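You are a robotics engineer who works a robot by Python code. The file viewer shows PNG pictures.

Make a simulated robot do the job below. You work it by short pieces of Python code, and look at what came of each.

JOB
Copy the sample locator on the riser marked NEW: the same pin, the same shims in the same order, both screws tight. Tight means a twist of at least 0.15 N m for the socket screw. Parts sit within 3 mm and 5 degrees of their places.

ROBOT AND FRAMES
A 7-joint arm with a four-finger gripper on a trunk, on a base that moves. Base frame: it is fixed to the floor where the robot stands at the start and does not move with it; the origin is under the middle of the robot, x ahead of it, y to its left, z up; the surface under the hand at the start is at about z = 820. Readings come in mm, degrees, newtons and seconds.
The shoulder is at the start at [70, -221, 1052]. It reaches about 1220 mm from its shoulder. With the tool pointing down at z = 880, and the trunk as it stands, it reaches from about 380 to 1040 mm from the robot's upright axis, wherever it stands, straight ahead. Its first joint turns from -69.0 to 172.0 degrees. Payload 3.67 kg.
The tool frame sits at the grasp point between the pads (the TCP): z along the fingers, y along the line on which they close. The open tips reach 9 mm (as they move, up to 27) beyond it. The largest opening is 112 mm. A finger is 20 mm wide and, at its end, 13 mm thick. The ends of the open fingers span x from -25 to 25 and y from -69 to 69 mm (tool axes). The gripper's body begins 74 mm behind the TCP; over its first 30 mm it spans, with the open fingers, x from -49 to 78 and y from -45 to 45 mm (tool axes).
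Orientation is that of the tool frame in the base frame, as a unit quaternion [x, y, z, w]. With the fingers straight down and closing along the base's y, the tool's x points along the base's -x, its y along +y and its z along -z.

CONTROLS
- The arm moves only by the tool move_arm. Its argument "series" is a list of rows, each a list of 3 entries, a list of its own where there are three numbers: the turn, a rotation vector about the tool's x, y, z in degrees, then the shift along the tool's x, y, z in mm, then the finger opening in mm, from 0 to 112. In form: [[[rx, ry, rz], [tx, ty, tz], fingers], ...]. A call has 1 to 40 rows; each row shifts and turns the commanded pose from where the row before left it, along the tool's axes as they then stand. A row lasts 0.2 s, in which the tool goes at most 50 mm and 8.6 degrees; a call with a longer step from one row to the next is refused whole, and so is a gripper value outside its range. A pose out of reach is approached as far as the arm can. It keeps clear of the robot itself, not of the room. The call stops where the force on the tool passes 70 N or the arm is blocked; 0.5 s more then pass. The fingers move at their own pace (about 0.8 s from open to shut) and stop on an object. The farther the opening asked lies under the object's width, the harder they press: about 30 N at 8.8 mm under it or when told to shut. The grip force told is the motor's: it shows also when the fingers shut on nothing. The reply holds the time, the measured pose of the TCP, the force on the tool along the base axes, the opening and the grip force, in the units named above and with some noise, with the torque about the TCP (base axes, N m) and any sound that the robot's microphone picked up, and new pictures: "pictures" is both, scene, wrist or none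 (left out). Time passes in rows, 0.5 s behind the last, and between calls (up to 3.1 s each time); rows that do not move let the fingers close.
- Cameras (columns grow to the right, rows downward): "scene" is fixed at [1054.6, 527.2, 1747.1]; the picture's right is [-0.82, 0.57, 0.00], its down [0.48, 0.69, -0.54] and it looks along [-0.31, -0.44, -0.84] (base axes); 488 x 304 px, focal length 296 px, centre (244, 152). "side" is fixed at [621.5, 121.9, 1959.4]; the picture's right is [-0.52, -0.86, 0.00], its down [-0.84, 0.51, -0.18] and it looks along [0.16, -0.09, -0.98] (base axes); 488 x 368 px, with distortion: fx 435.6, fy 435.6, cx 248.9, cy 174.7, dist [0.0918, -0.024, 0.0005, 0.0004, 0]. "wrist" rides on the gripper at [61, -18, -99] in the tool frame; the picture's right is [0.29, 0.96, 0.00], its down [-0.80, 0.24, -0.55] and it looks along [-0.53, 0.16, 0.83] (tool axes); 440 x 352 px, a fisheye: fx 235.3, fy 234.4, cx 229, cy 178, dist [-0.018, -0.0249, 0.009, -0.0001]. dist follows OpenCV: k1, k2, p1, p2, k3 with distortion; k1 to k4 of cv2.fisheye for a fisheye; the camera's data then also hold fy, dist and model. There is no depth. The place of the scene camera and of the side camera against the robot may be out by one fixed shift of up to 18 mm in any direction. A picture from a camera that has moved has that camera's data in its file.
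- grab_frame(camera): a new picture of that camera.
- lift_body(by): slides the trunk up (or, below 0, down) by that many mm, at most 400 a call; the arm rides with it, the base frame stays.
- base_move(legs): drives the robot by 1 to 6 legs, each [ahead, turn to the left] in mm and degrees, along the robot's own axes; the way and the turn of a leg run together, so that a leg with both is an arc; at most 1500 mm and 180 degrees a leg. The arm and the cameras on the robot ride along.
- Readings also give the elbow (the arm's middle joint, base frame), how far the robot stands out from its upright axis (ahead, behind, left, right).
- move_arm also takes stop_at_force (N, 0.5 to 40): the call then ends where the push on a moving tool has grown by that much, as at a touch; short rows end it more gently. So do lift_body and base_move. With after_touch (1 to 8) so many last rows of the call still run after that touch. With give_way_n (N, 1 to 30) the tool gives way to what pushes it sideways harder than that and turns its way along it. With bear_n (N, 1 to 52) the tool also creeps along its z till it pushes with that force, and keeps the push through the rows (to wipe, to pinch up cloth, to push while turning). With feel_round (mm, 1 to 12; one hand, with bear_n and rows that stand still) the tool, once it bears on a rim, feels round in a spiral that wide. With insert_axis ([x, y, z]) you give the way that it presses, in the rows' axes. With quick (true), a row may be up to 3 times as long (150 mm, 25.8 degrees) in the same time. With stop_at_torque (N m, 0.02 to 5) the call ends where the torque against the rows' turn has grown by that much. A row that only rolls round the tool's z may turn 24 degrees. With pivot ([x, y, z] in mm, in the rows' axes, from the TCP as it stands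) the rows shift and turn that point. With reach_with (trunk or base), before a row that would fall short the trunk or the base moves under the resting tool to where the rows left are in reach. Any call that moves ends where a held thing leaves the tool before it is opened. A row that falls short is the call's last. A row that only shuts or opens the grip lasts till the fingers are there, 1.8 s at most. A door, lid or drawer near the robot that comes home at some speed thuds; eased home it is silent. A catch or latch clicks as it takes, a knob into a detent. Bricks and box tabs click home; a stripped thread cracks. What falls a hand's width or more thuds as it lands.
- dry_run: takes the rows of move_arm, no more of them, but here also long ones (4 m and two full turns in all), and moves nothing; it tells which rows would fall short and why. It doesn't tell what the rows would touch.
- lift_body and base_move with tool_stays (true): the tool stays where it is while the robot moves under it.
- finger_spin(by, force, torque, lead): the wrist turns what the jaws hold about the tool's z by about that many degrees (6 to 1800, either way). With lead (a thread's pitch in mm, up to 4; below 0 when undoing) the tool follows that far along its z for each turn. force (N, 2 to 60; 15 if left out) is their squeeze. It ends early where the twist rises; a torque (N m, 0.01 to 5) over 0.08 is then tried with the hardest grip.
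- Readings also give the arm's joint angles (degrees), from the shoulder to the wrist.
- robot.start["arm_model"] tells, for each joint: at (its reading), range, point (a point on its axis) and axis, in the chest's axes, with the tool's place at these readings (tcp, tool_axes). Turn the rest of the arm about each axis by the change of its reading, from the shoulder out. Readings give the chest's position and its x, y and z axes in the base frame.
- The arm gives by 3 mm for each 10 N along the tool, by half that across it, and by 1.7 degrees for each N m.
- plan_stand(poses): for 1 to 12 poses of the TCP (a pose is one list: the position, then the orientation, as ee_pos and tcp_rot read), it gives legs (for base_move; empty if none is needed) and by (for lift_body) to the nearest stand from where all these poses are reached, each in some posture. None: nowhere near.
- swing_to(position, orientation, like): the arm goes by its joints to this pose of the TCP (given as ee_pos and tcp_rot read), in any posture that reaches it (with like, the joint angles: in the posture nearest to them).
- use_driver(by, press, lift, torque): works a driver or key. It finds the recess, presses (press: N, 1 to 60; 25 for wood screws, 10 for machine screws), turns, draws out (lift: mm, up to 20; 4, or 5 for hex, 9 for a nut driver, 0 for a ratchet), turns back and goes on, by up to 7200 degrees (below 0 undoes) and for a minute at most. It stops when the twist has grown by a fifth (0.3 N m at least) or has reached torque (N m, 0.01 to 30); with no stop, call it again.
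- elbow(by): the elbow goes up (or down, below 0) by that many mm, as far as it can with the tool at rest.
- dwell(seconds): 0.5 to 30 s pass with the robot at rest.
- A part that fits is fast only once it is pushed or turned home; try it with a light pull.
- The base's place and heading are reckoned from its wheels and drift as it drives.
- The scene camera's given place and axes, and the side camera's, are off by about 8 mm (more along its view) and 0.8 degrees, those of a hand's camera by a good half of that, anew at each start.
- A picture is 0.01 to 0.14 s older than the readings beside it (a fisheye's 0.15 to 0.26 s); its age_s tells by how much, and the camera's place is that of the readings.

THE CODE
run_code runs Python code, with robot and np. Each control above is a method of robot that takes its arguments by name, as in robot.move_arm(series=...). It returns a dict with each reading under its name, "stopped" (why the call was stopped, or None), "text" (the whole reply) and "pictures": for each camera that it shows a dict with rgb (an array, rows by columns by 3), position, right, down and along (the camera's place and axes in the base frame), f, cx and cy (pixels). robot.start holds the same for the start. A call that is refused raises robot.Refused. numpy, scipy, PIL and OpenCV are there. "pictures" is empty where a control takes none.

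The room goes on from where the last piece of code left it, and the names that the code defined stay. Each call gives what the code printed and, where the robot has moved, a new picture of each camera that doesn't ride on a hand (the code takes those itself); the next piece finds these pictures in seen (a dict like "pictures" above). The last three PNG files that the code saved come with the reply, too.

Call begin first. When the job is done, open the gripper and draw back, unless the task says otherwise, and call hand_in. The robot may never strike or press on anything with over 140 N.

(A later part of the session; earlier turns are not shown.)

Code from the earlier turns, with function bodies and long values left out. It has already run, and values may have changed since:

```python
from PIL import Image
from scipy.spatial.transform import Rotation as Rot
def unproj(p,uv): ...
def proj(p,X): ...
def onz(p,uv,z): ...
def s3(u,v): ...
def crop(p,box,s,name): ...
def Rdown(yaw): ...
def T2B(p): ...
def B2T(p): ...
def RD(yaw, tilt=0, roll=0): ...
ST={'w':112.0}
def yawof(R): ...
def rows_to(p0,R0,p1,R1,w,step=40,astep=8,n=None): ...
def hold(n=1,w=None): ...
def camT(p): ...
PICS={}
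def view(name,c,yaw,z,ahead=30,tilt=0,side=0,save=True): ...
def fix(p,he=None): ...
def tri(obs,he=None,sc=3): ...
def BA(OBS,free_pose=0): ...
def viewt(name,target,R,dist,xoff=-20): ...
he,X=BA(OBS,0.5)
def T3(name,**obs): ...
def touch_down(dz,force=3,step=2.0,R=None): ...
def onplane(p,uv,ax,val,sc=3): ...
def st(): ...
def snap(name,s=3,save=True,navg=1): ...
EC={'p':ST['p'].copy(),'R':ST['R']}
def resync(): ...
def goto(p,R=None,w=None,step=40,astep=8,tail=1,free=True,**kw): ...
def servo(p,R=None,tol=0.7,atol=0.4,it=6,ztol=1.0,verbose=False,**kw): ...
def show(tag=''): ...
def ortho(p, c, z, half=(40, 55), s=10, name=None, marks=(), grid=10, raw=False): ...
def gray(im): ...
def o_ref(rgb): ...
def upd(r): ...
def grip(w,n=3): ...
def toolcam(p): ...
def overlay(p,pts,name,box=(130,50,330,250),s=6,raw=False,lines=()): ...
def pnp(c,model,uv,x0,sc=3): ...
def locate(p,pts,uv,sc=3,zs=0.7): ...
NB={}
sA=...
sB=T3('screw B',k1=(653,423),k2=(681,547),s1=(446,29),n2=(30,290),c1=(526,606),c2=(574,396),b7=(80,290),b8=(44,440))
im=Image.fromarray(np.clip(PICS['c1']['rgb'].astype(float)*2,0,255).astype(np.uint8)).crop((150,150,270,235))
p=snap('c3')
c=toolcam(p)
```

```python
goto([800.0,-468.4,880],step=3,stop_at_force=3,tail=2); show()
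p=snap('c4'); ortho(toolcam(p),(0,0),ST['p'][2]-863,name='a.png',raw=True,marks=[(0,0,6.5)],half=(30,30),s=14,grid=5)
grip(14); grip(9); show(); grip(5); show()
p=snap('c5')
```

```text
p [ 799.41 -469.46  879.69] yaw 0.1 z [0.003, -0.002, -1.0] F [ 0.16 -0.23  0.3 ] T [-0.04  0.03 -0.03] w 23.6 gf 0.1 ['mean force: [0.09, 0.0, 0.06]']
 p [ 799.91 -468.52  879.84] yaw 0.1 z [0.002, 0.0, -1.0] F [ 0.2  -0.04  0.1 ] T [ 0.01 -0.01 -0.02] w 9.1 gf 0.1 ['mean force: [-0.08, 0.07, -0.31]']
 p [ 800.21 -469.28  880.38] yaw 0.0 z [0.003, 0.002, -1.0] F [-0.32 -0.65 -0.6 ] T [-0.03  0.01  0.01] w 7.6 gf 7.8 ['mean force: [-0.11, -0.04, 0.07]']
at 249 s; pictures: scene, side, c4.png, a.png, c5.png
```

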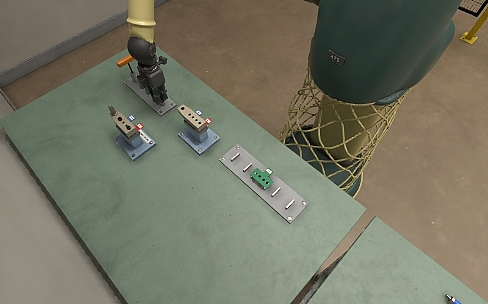

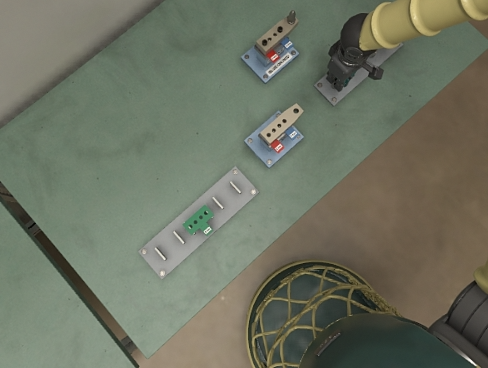

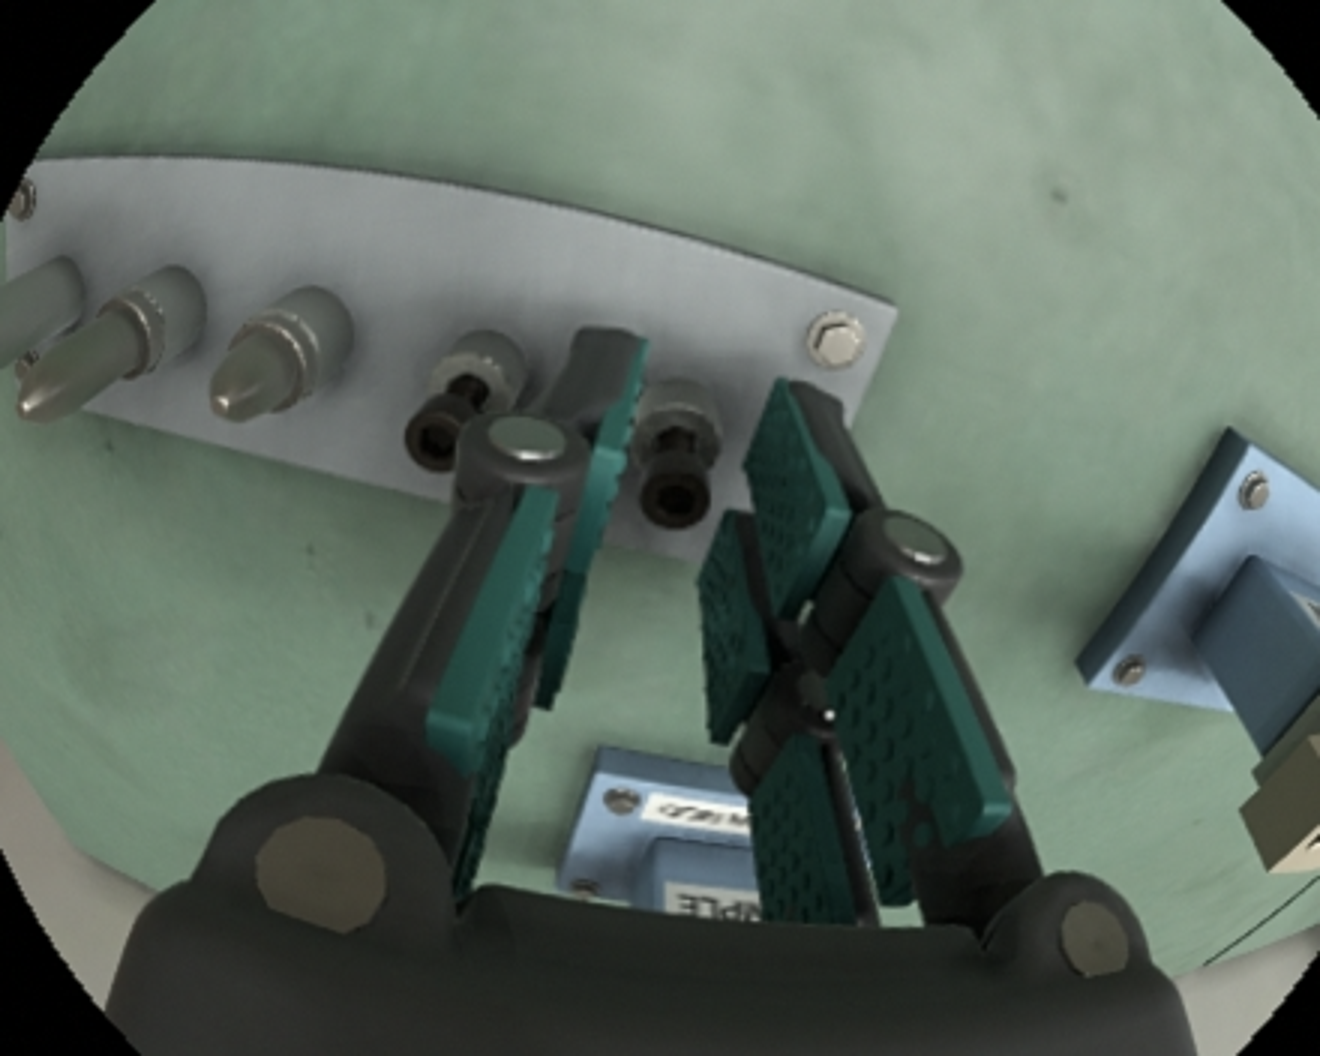

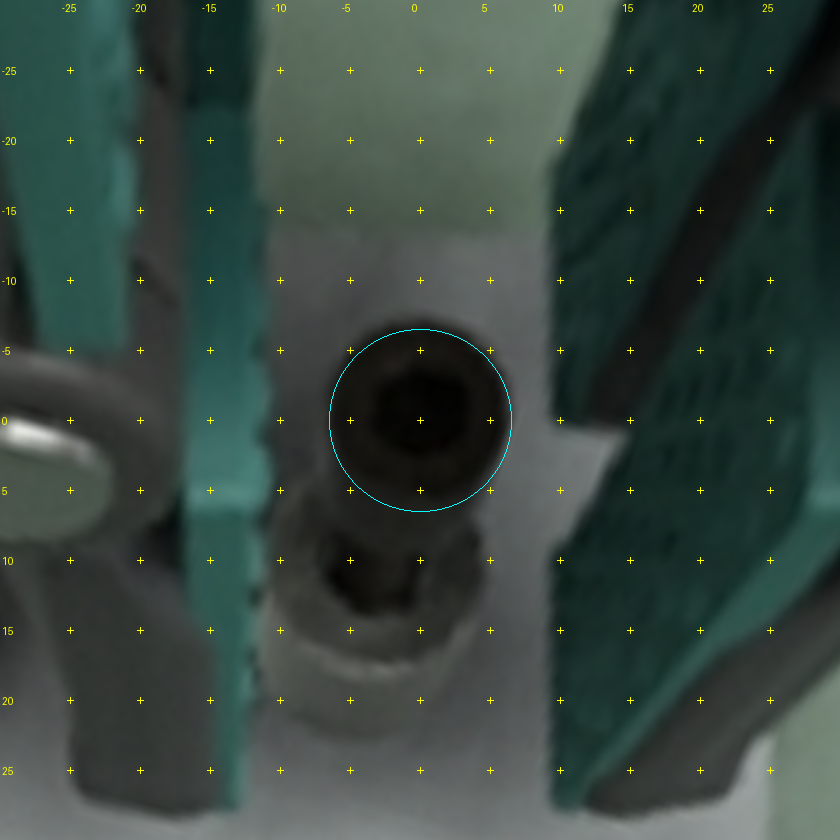

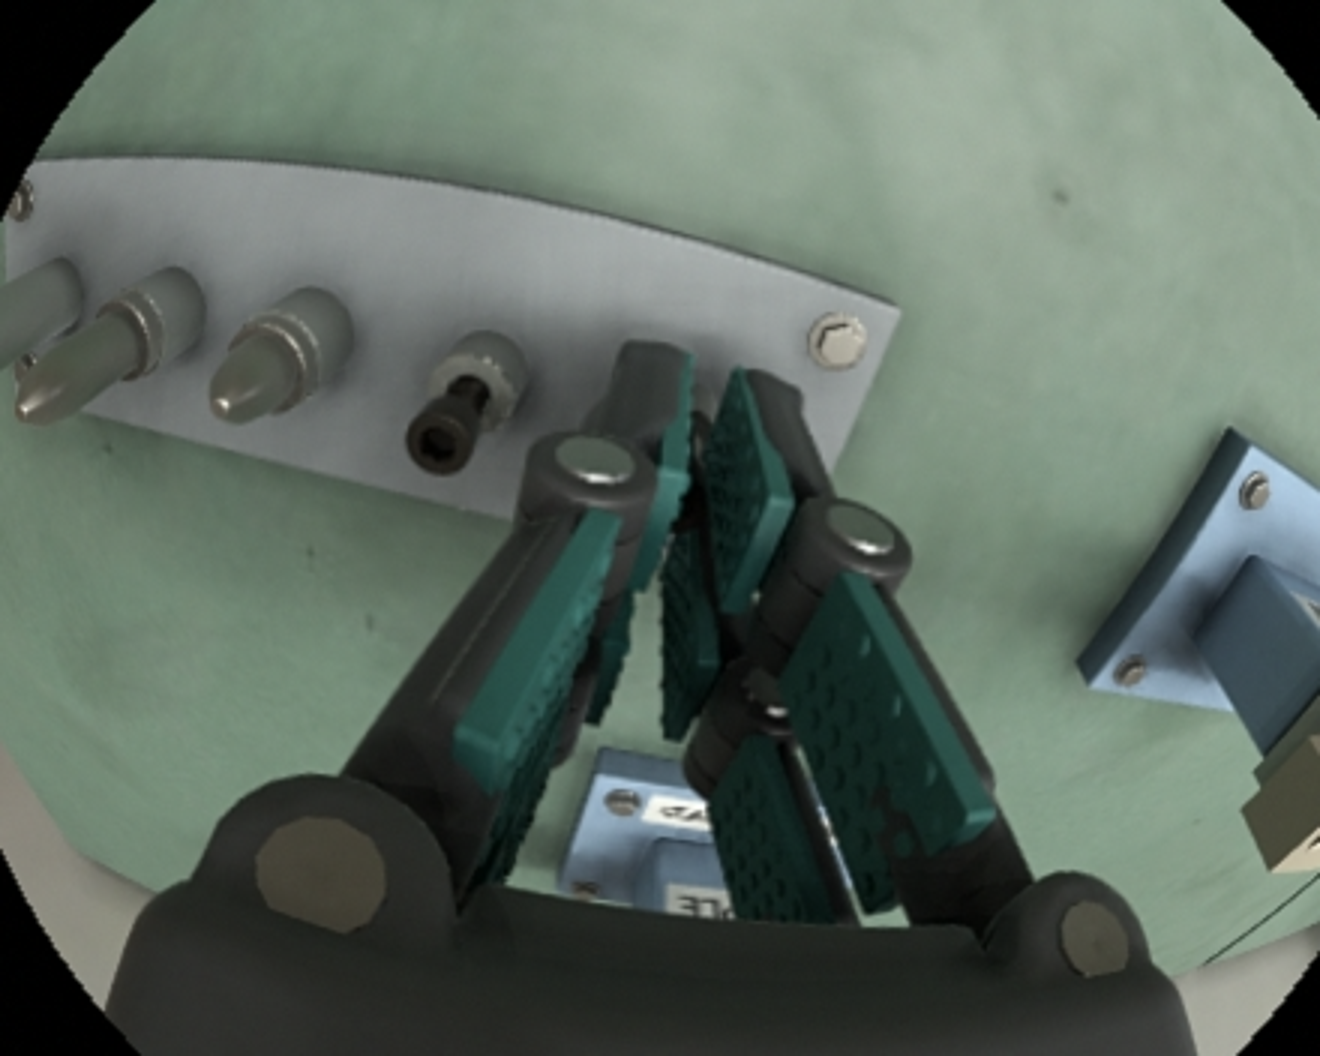

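```python
grip(1.8); show()
goto([800.0,-468.6,915],step=3,stop_at_force=5,tail=2); show()
p=snap('c6')
r=robot.grab_frame(camera='scene'); crop(r['pictures']['scene'],(120,50,200,130),12,'a.png')
```

```text
p [ 800.22 -469.23  880.37] yaw 0.0 z [0.003, 0.002, -1.0] F [ 0.84  0.15 -0.7 ] T [-0.01 -0.04  0.01] w 7.6 gf 7.7 ['mean force: [-0.08, 0.13, 0.11]']
 p [ 799.5  -469.02  914.46] yaw 0.1 z [0.002, 0.002, -1.0] F [-0.85  0.36 -0.8 ] T [-0.01  0.01 -0.01] w 7.6 gf 7.7 ['mean force: [0.17, 0.19, -0.06]']
at 257 s; pictures: scene, side, c6.png, a.png
```

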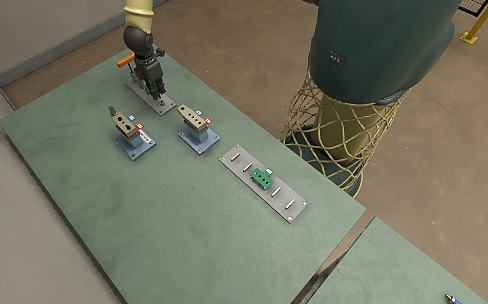

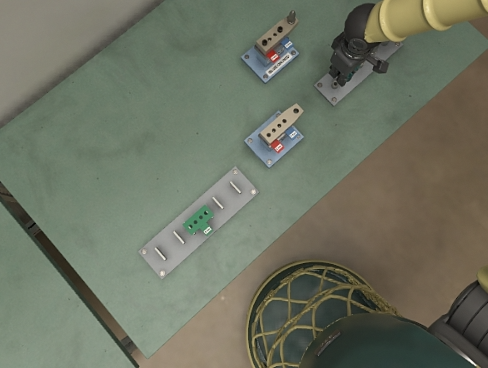

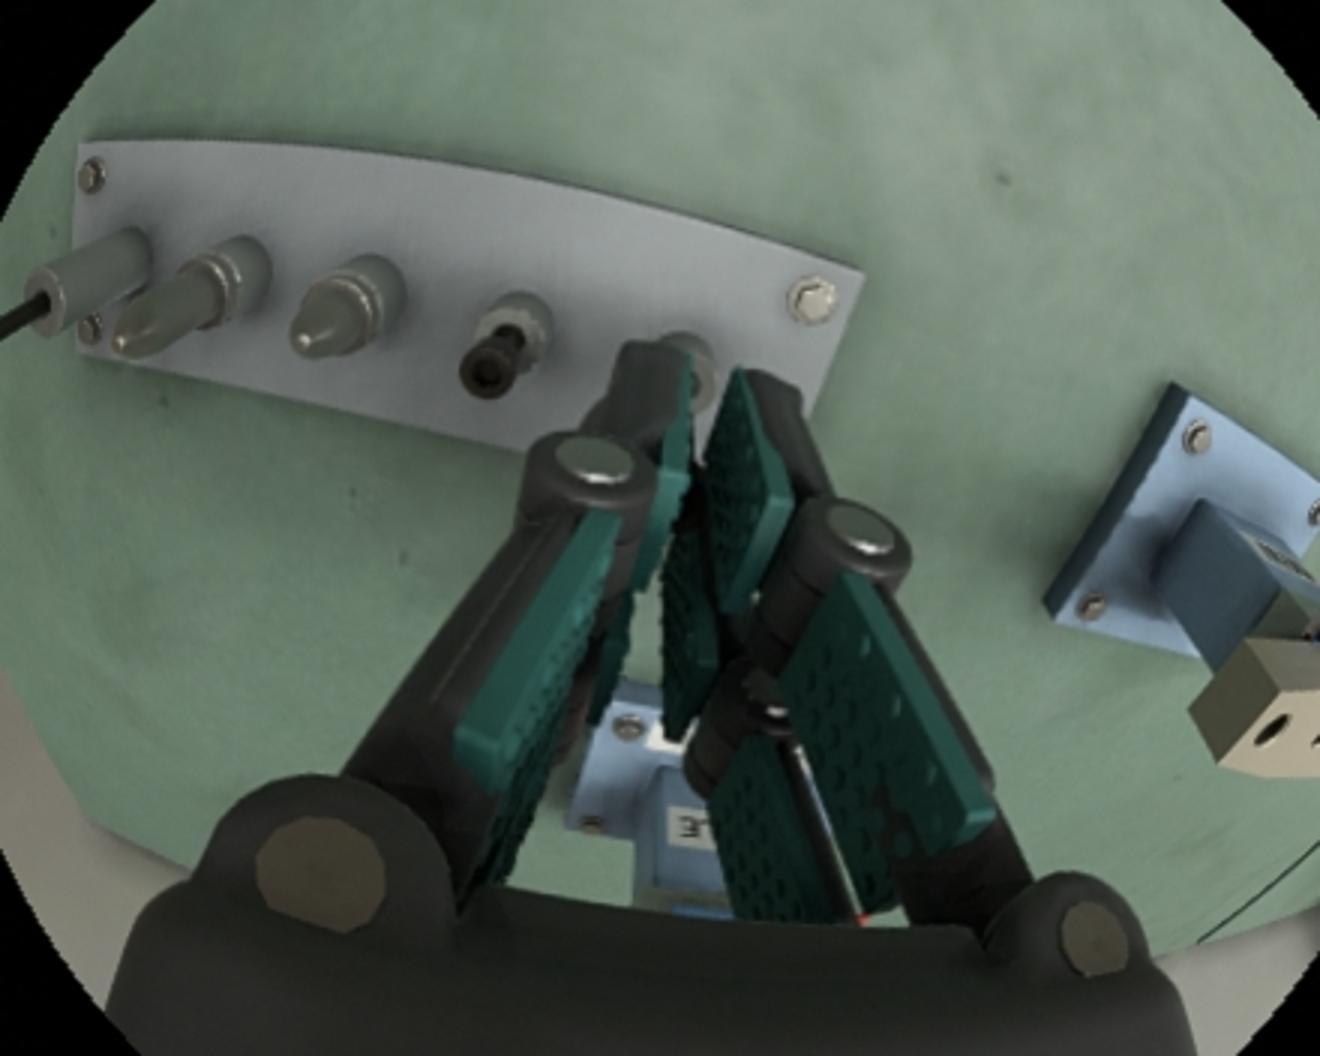

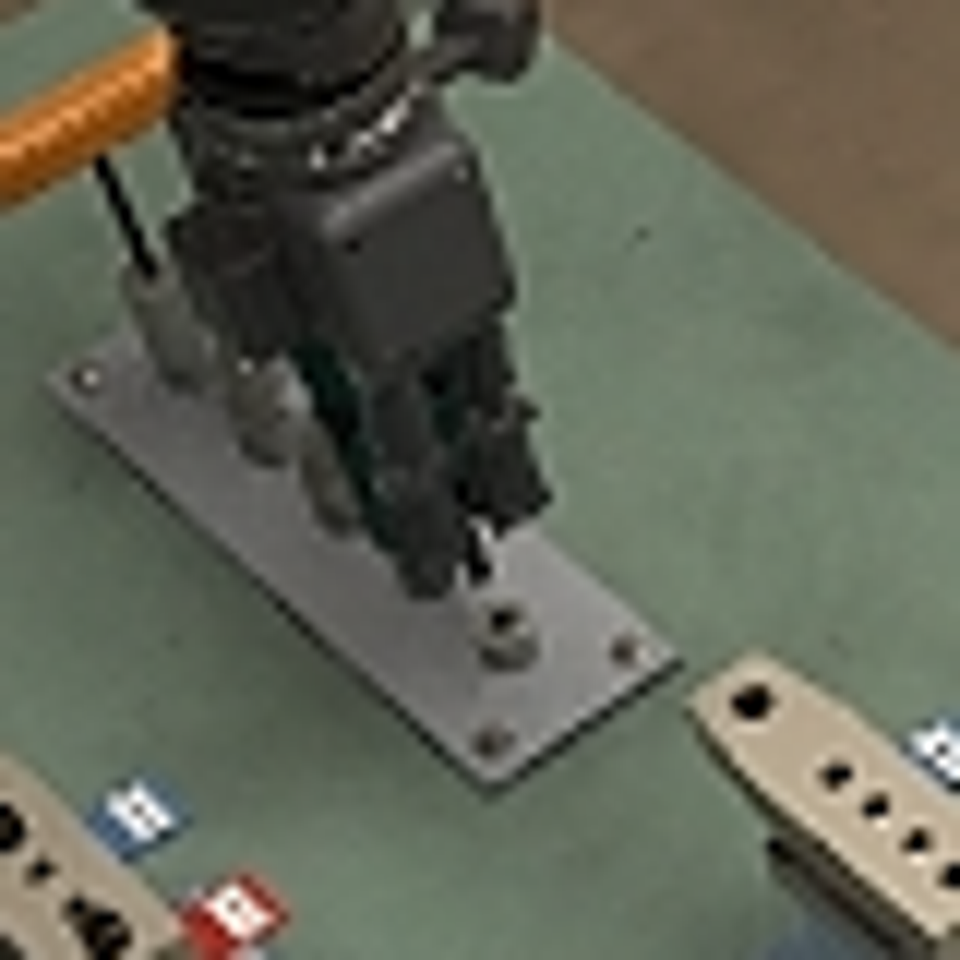

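```python
goto([800.0,-468.6,1010],step=15)
goto([797.3,-220.9,1010],RD(0.6),step=20)
goto([797.3,-220.9,996],step=4,stop_at_force=3); servo([797.3,-220.9,996]); show()
p=snap('c7',navg=3)
BM=lambda k,y=0,z=0: np.array([797.98,-247.0,933.0])+Rot.from_euler('z',0.6,degrees=True).apply([y,k,z])
overlay(p,[BM(k) for k in (26,9,-9,-26,-64)]+[BM(38,-18),BM(38,18),BM(-78,-13),BM(-78,13)]+[X[k] for k in 'abcd'],'a.png',box=(70,30,310,230),s=5)
```

```text
p [ 796.82 -221.01  996.81] yaw 0.6 z [0.001, -0.002, -1.0] F [-0.59  0.11 -0.3 ] T [-0.01  0.02  0.01] w 7.6 gf 6.9 []
at 264 s; pictures: scene, side, c7.png, a.png
```

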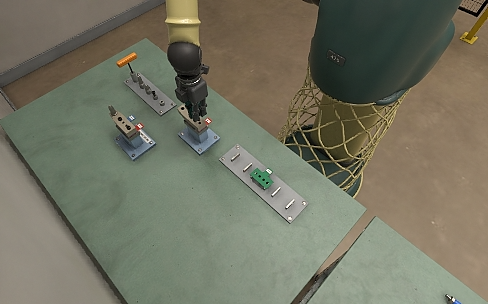

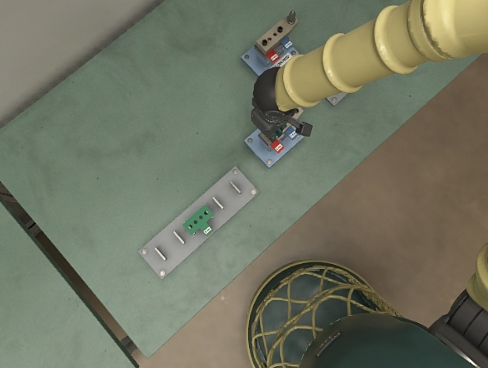

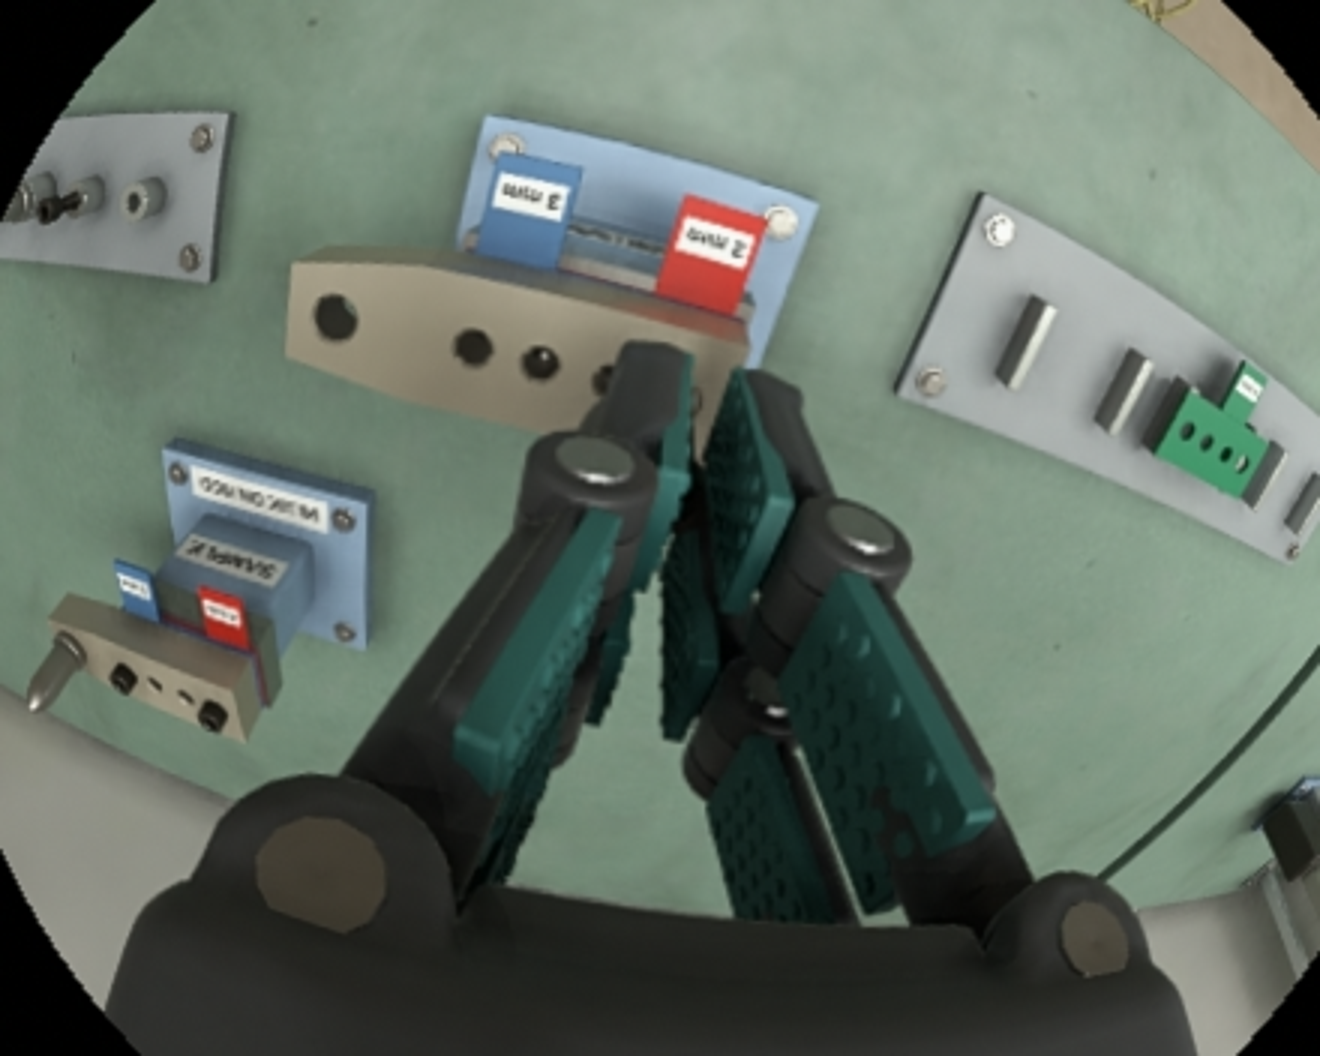

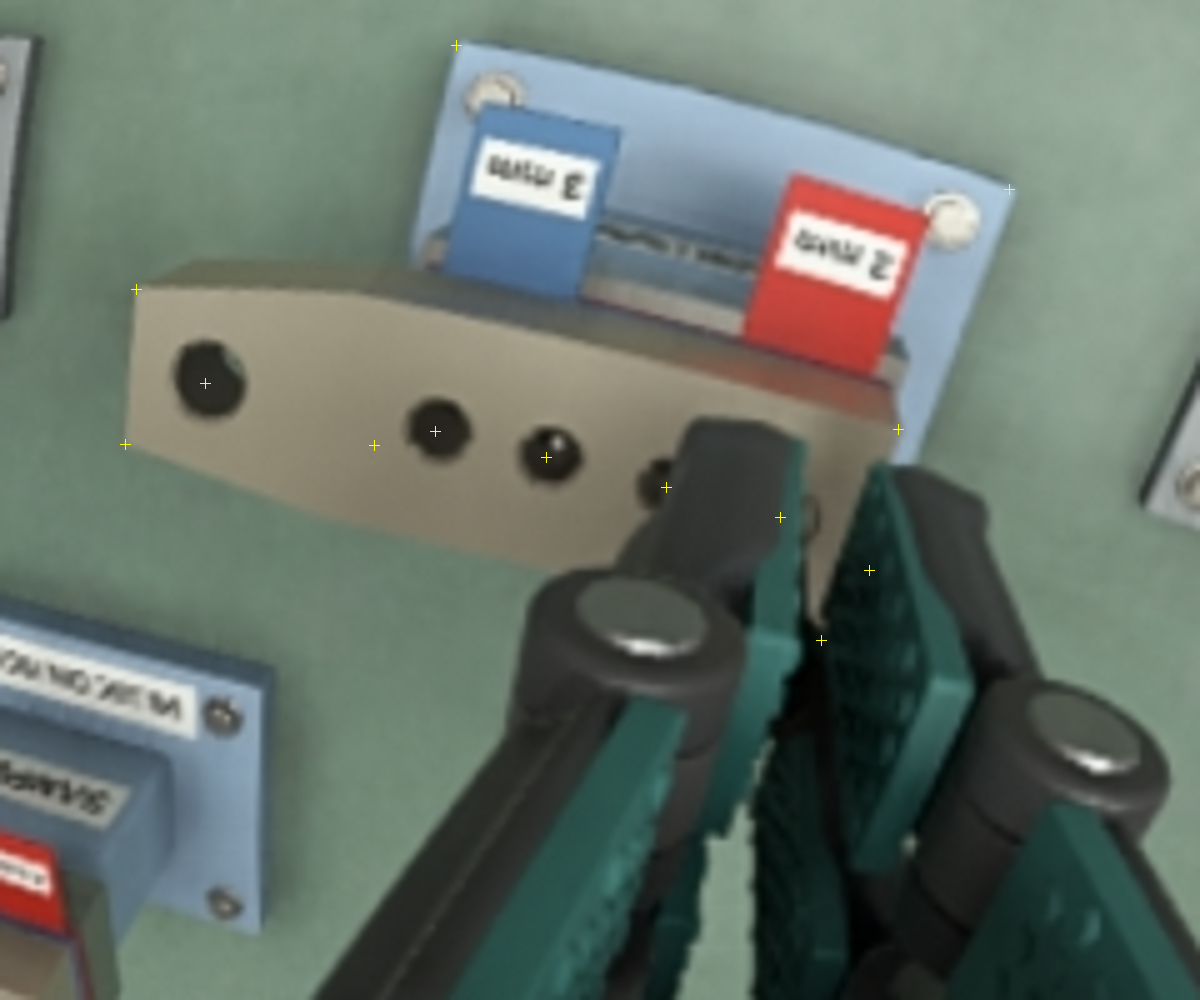

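```python
t=locate(p,[BM(-64),BM(-26),BM(-9),BM(-78,-13),BM(-78,13),X['a'],X['b']],[(336,317),(473,346),(540,362),(291,263),(286,356),(485,115),(819,204)])
print(EC['p'],BM(26))
tgt=BM(26)[:2]+[-0.5,0]
corr=0.7*(tgt-t[:2]); print(corr)
xy=EC['p'][:2]+corr
goto([xy[0],xy[1],978],step=1.2,stop_at_force=2.0,free=False); show()
p=snap('c8')
```

```text
true tcp [ 797.33 -221.76  996.47] d [ 0.68 -0.57 -0.44 -0.03  0.   -0.02] res [-0.5  0.3  0.1  0.4  0.1  0.3  0.6 -0.5  0.  -0.3  0.   0.2 -0.4 -0.5]
[ 797.16 -220.93  996.24] [ 797.71 -221.    933.  ]
[-0.09  0.53]
 p [ 797.03 -222.05  979.55] yaw 0.6 z [0.002, -0.003, -1.0] F [-0.01  0.51 -0.6 ] T [ 0.03 -0.02 -0.04] w 7.6 gf 7.5 []
at 267 s; pictures: scene, side, c8.png
```

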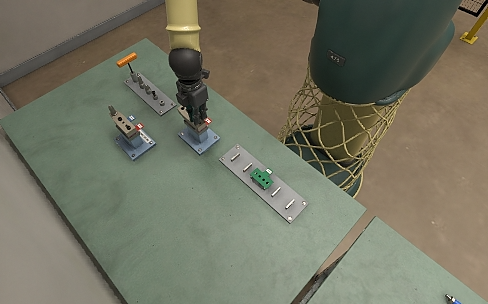

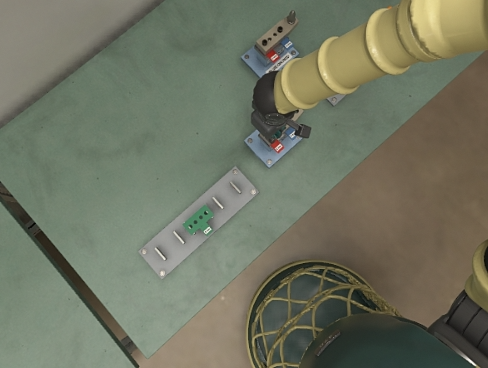

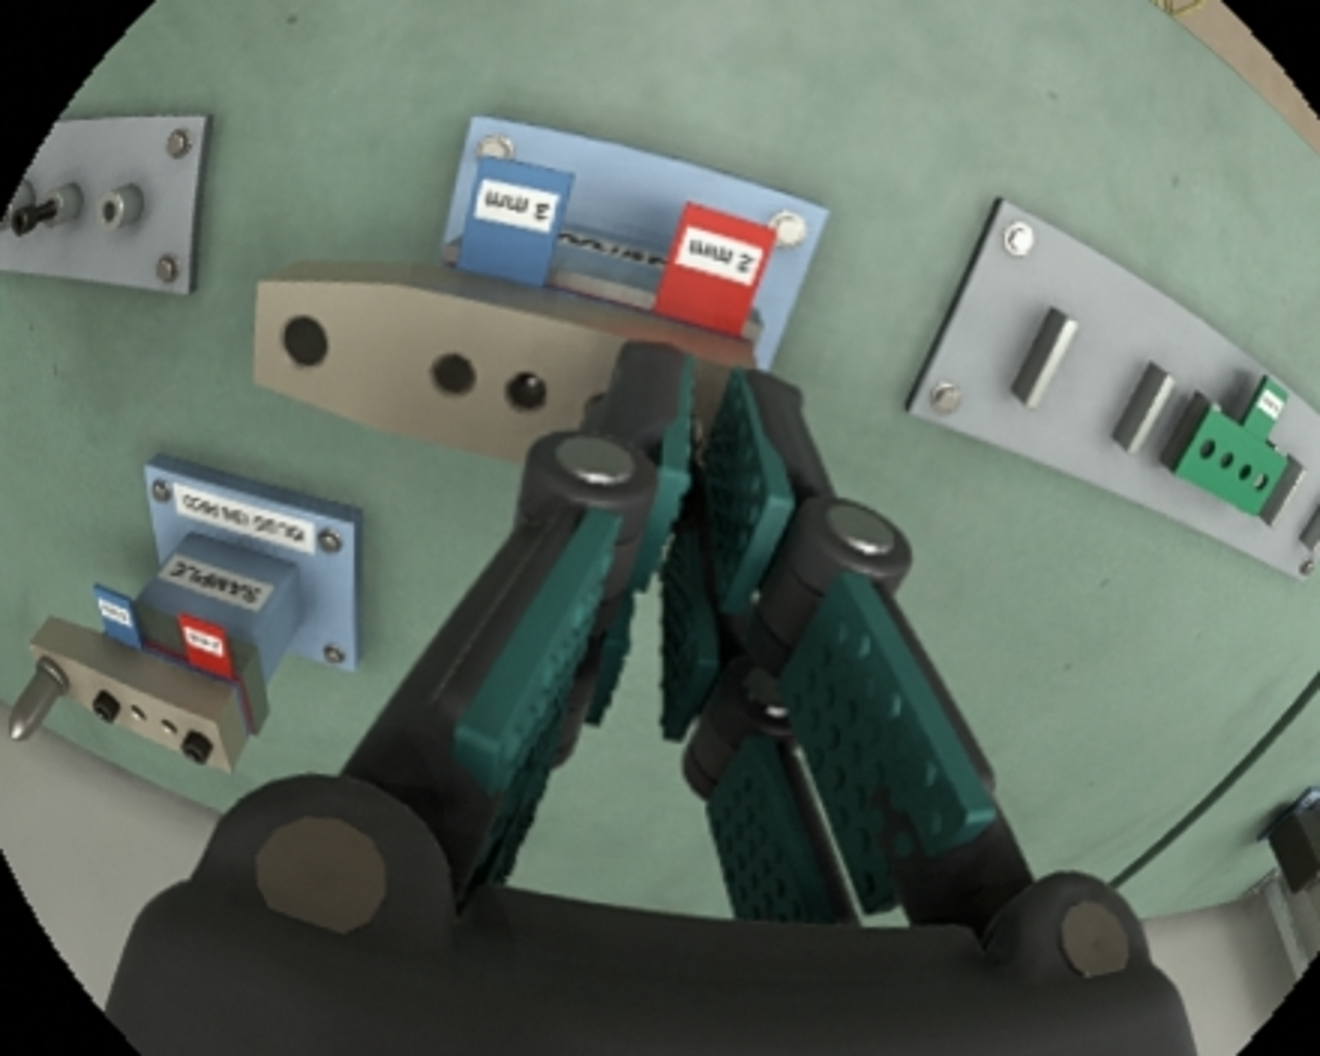

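```python
goto([xy[0],xy[1],961],step=1.2,stop_at_force=2.5,free=False); show()
upd(robot.dwell(seconds=1)); show()
p=snap('c9')
```

```text
p [ 798.14 -220.24  961.95] yaw 0.6 z [-0.0, -0.003, -1.0] F [-0.13 -0.18 -0.2 ] T [ 0.02 -0.01  0.01] w 7.6 gf 8.0 []
 p [ 798.13 -220.34  962.2 ] yaw 0.6 z [0.001, -0.002, -1.0] F [ 1.2  1.  -0.2] T [ 0.03 -0.02 -0.02] w 7.6 gf 7.4 ['mean force: [0.72, 0.89, -0.52]']
at 272 s; pictures: scene, side, c9.png
```

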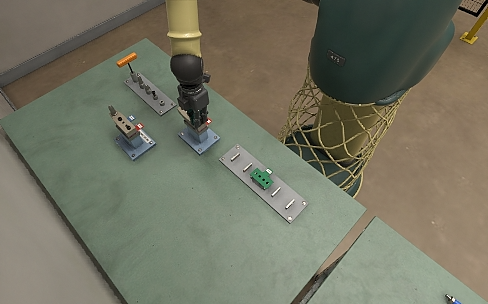

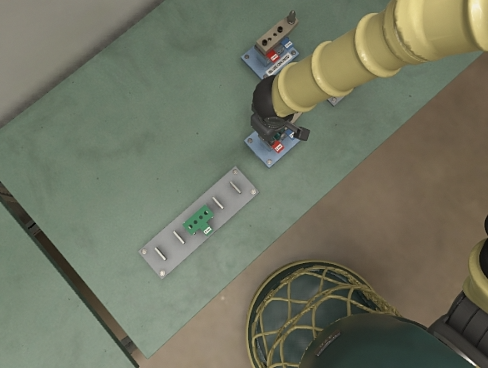

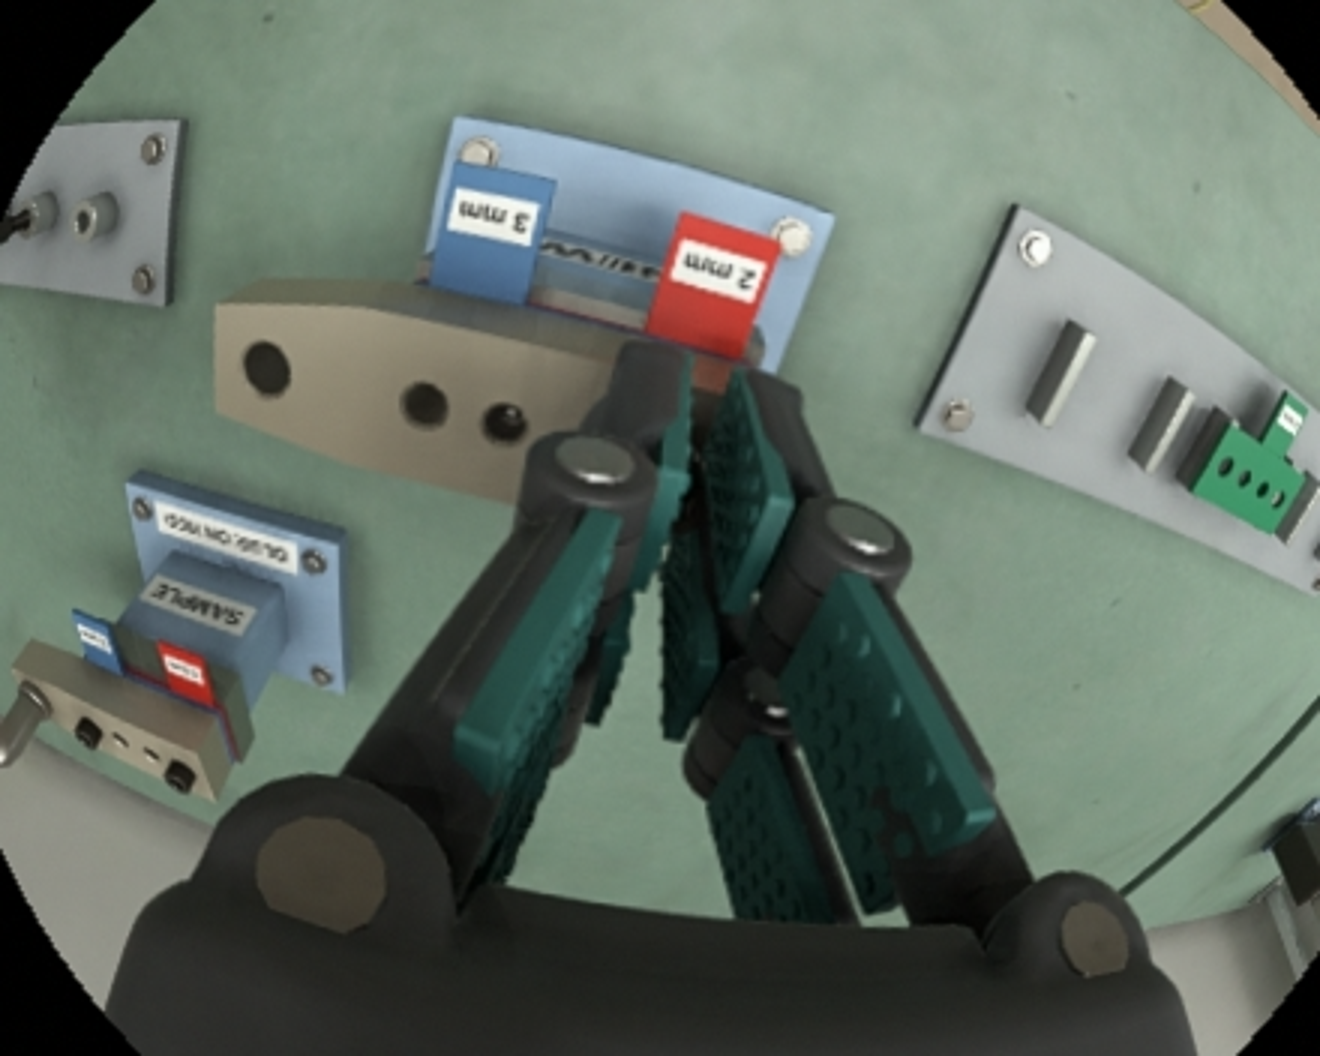

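```python
goto([xy[0],xy[1],957],step=0.8,stop_at_force=2.5,free=False); show()
upd(robot.dwell(seconds=1)); show()
resync()
grip(24); show(); p=snap('c10',navg=3)
goto(ST['p']+[-45,0,15],step=8,w=40,tail=3) if False else None
goto(ST['p']+[0,0,22],step=6); goto([730,-235,965],w=70,step=15,tail=3); p=snap('c11',navg=3)
crop(p,(160,150,300,280),8,'a.png')
```

```text
STOPPED stopped in row 3: the force on the tool changed by as much as was asked; the commanded pose now lies on the row's line, as far along as the tool got []
 p [ 798.09 -220.75  961.51] yaw 0.6 z [0.002, -0.002, -1.0] F [0.38 2.06 0.9 ] T [ 0.05 -0.02  0.02] w 7.6 gf 7.6 ["stopped in row 3: the force on the tool changed by as much as was asked; the commanded pose now lies on the row's line, as far along as the tool got"]
 p [ 798.08 -220.8   961.52] yaw 0.6 z [0.002, -0.002, -1.0] F [ 0.46  2.46 -0.2 ] T [ 0.05 -0.02  0.  ] w 7.6 gf 7.6 ['mean force: [-0.23, 2.61, -0.51]']
 p [ 796.41 -221.15  961.99] yaw 0.6 z [0.001, -0.003, -1.0] F [-0.12  0.43  1.4 ] T [-0.08  0.02 -0.01] w 23.9 gf 0.1 ['mean force: [0.13, 0.83, 1.97]']
at 278 s; pictures: scene, side, c10.png, c11.png, a.png
```

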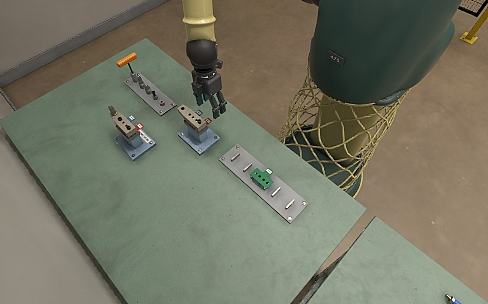

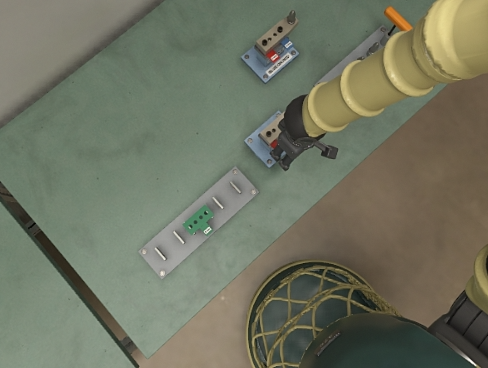

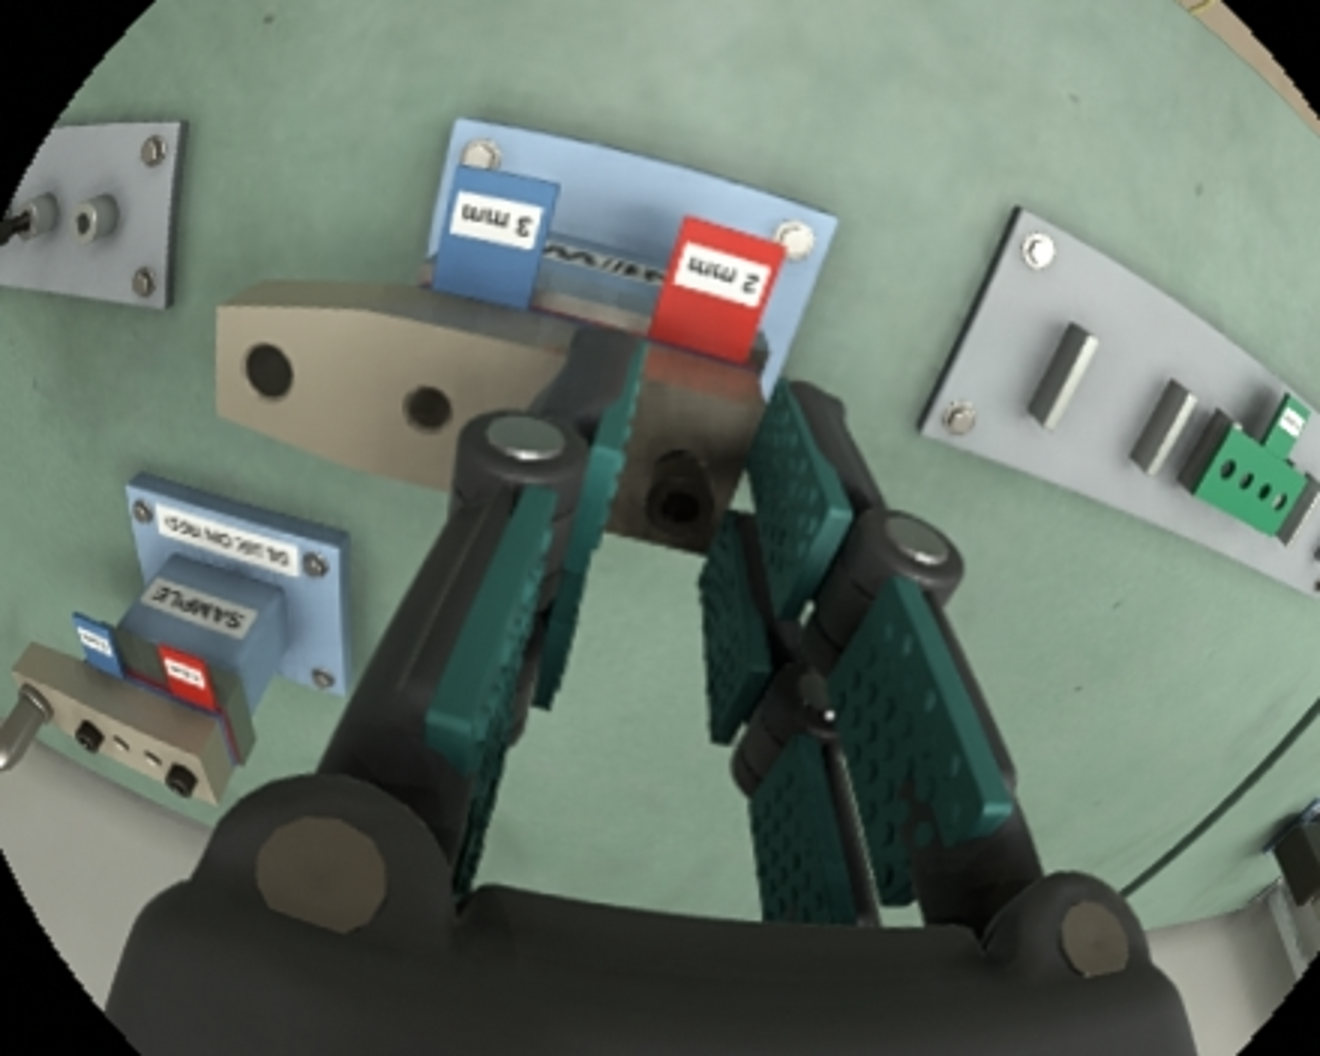

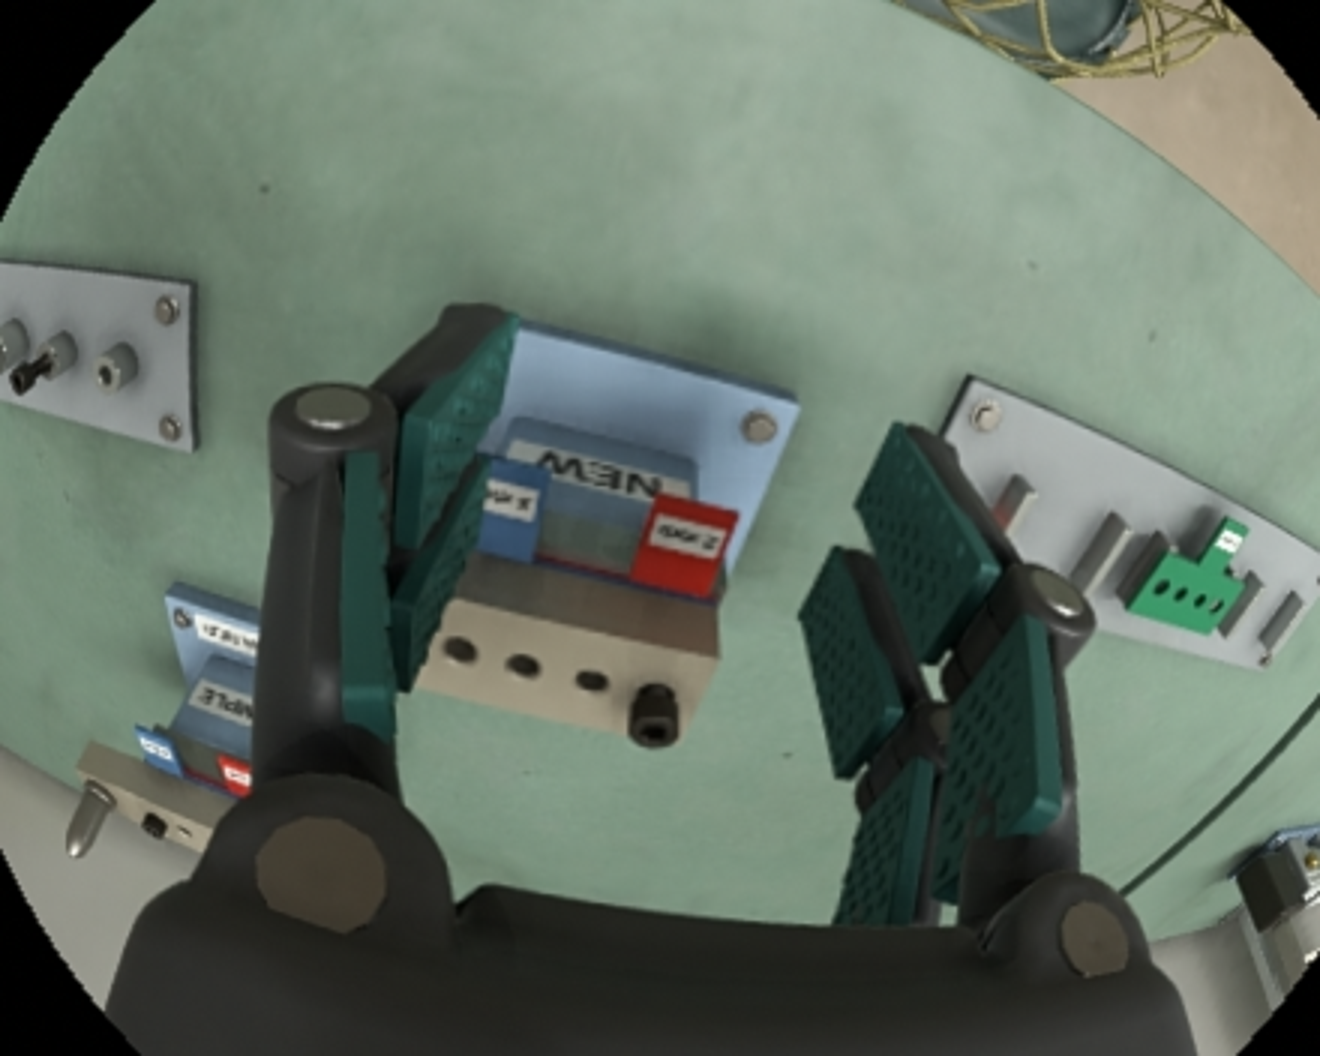

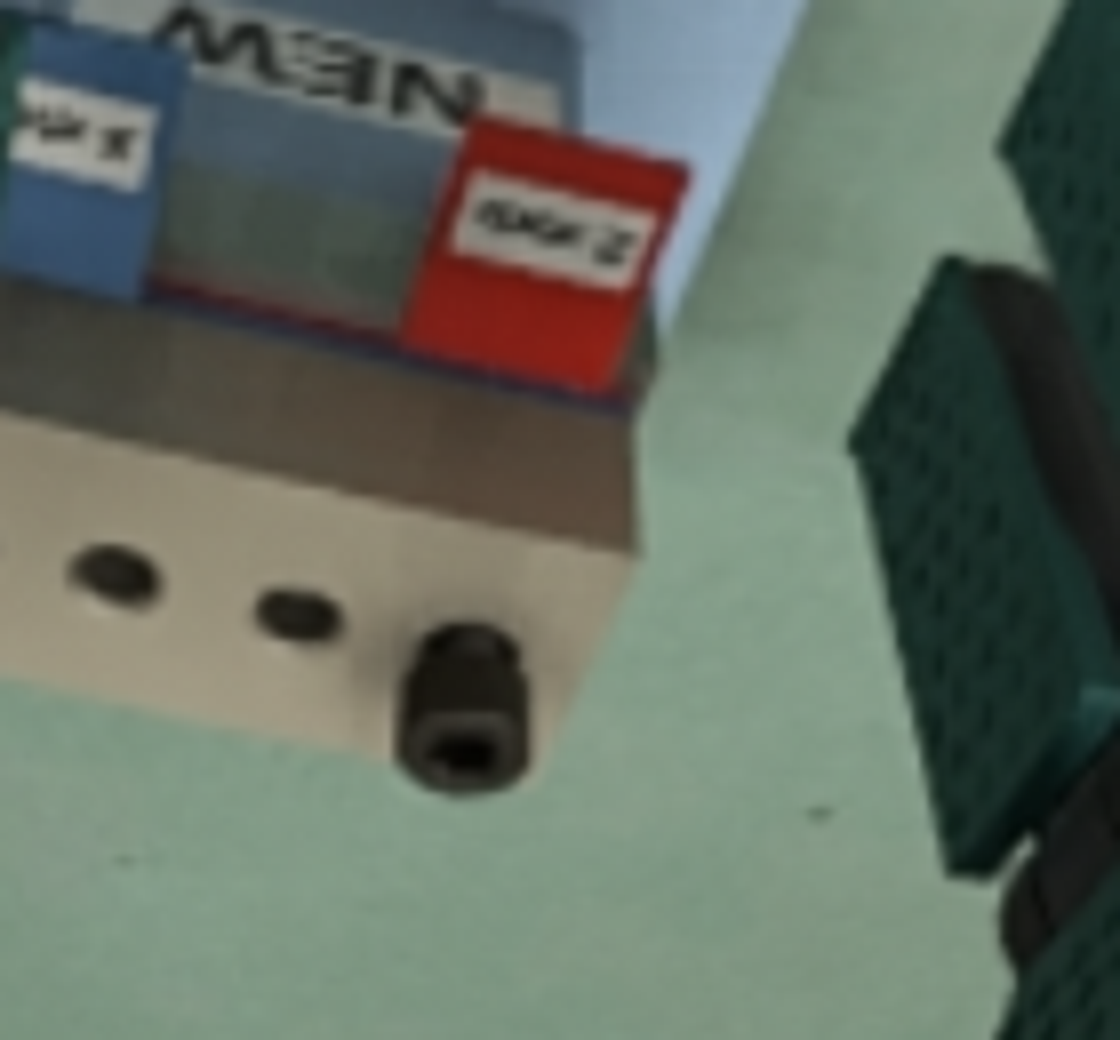

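```python
goto([730,-300,1000],RD(0),step=25,w=24)
goto([800.5,-514.3,960],step=30)
goto([800.5,-514.3,897],step=12); servo([800.5,-514.3,897]); show()
p=snap('d1'); ortho(toolcam(p),(0,0),ST['p'][2]-863,name='a.png',raw=True,marks=[(0,0,6.5)],half=(30,30),s=14,grid=5);
```

```text
p [ 801.03 -514.37  896.51] yaw 0.1 z [0.0, -0.0, -1.0] F [-0.44 -0.73 -0.4 ] T [-0.02 -0.03 -0.01] w 23.8 gf 0.0 []
at 284 s; pictures: scene, side, d1.png, a.png
```

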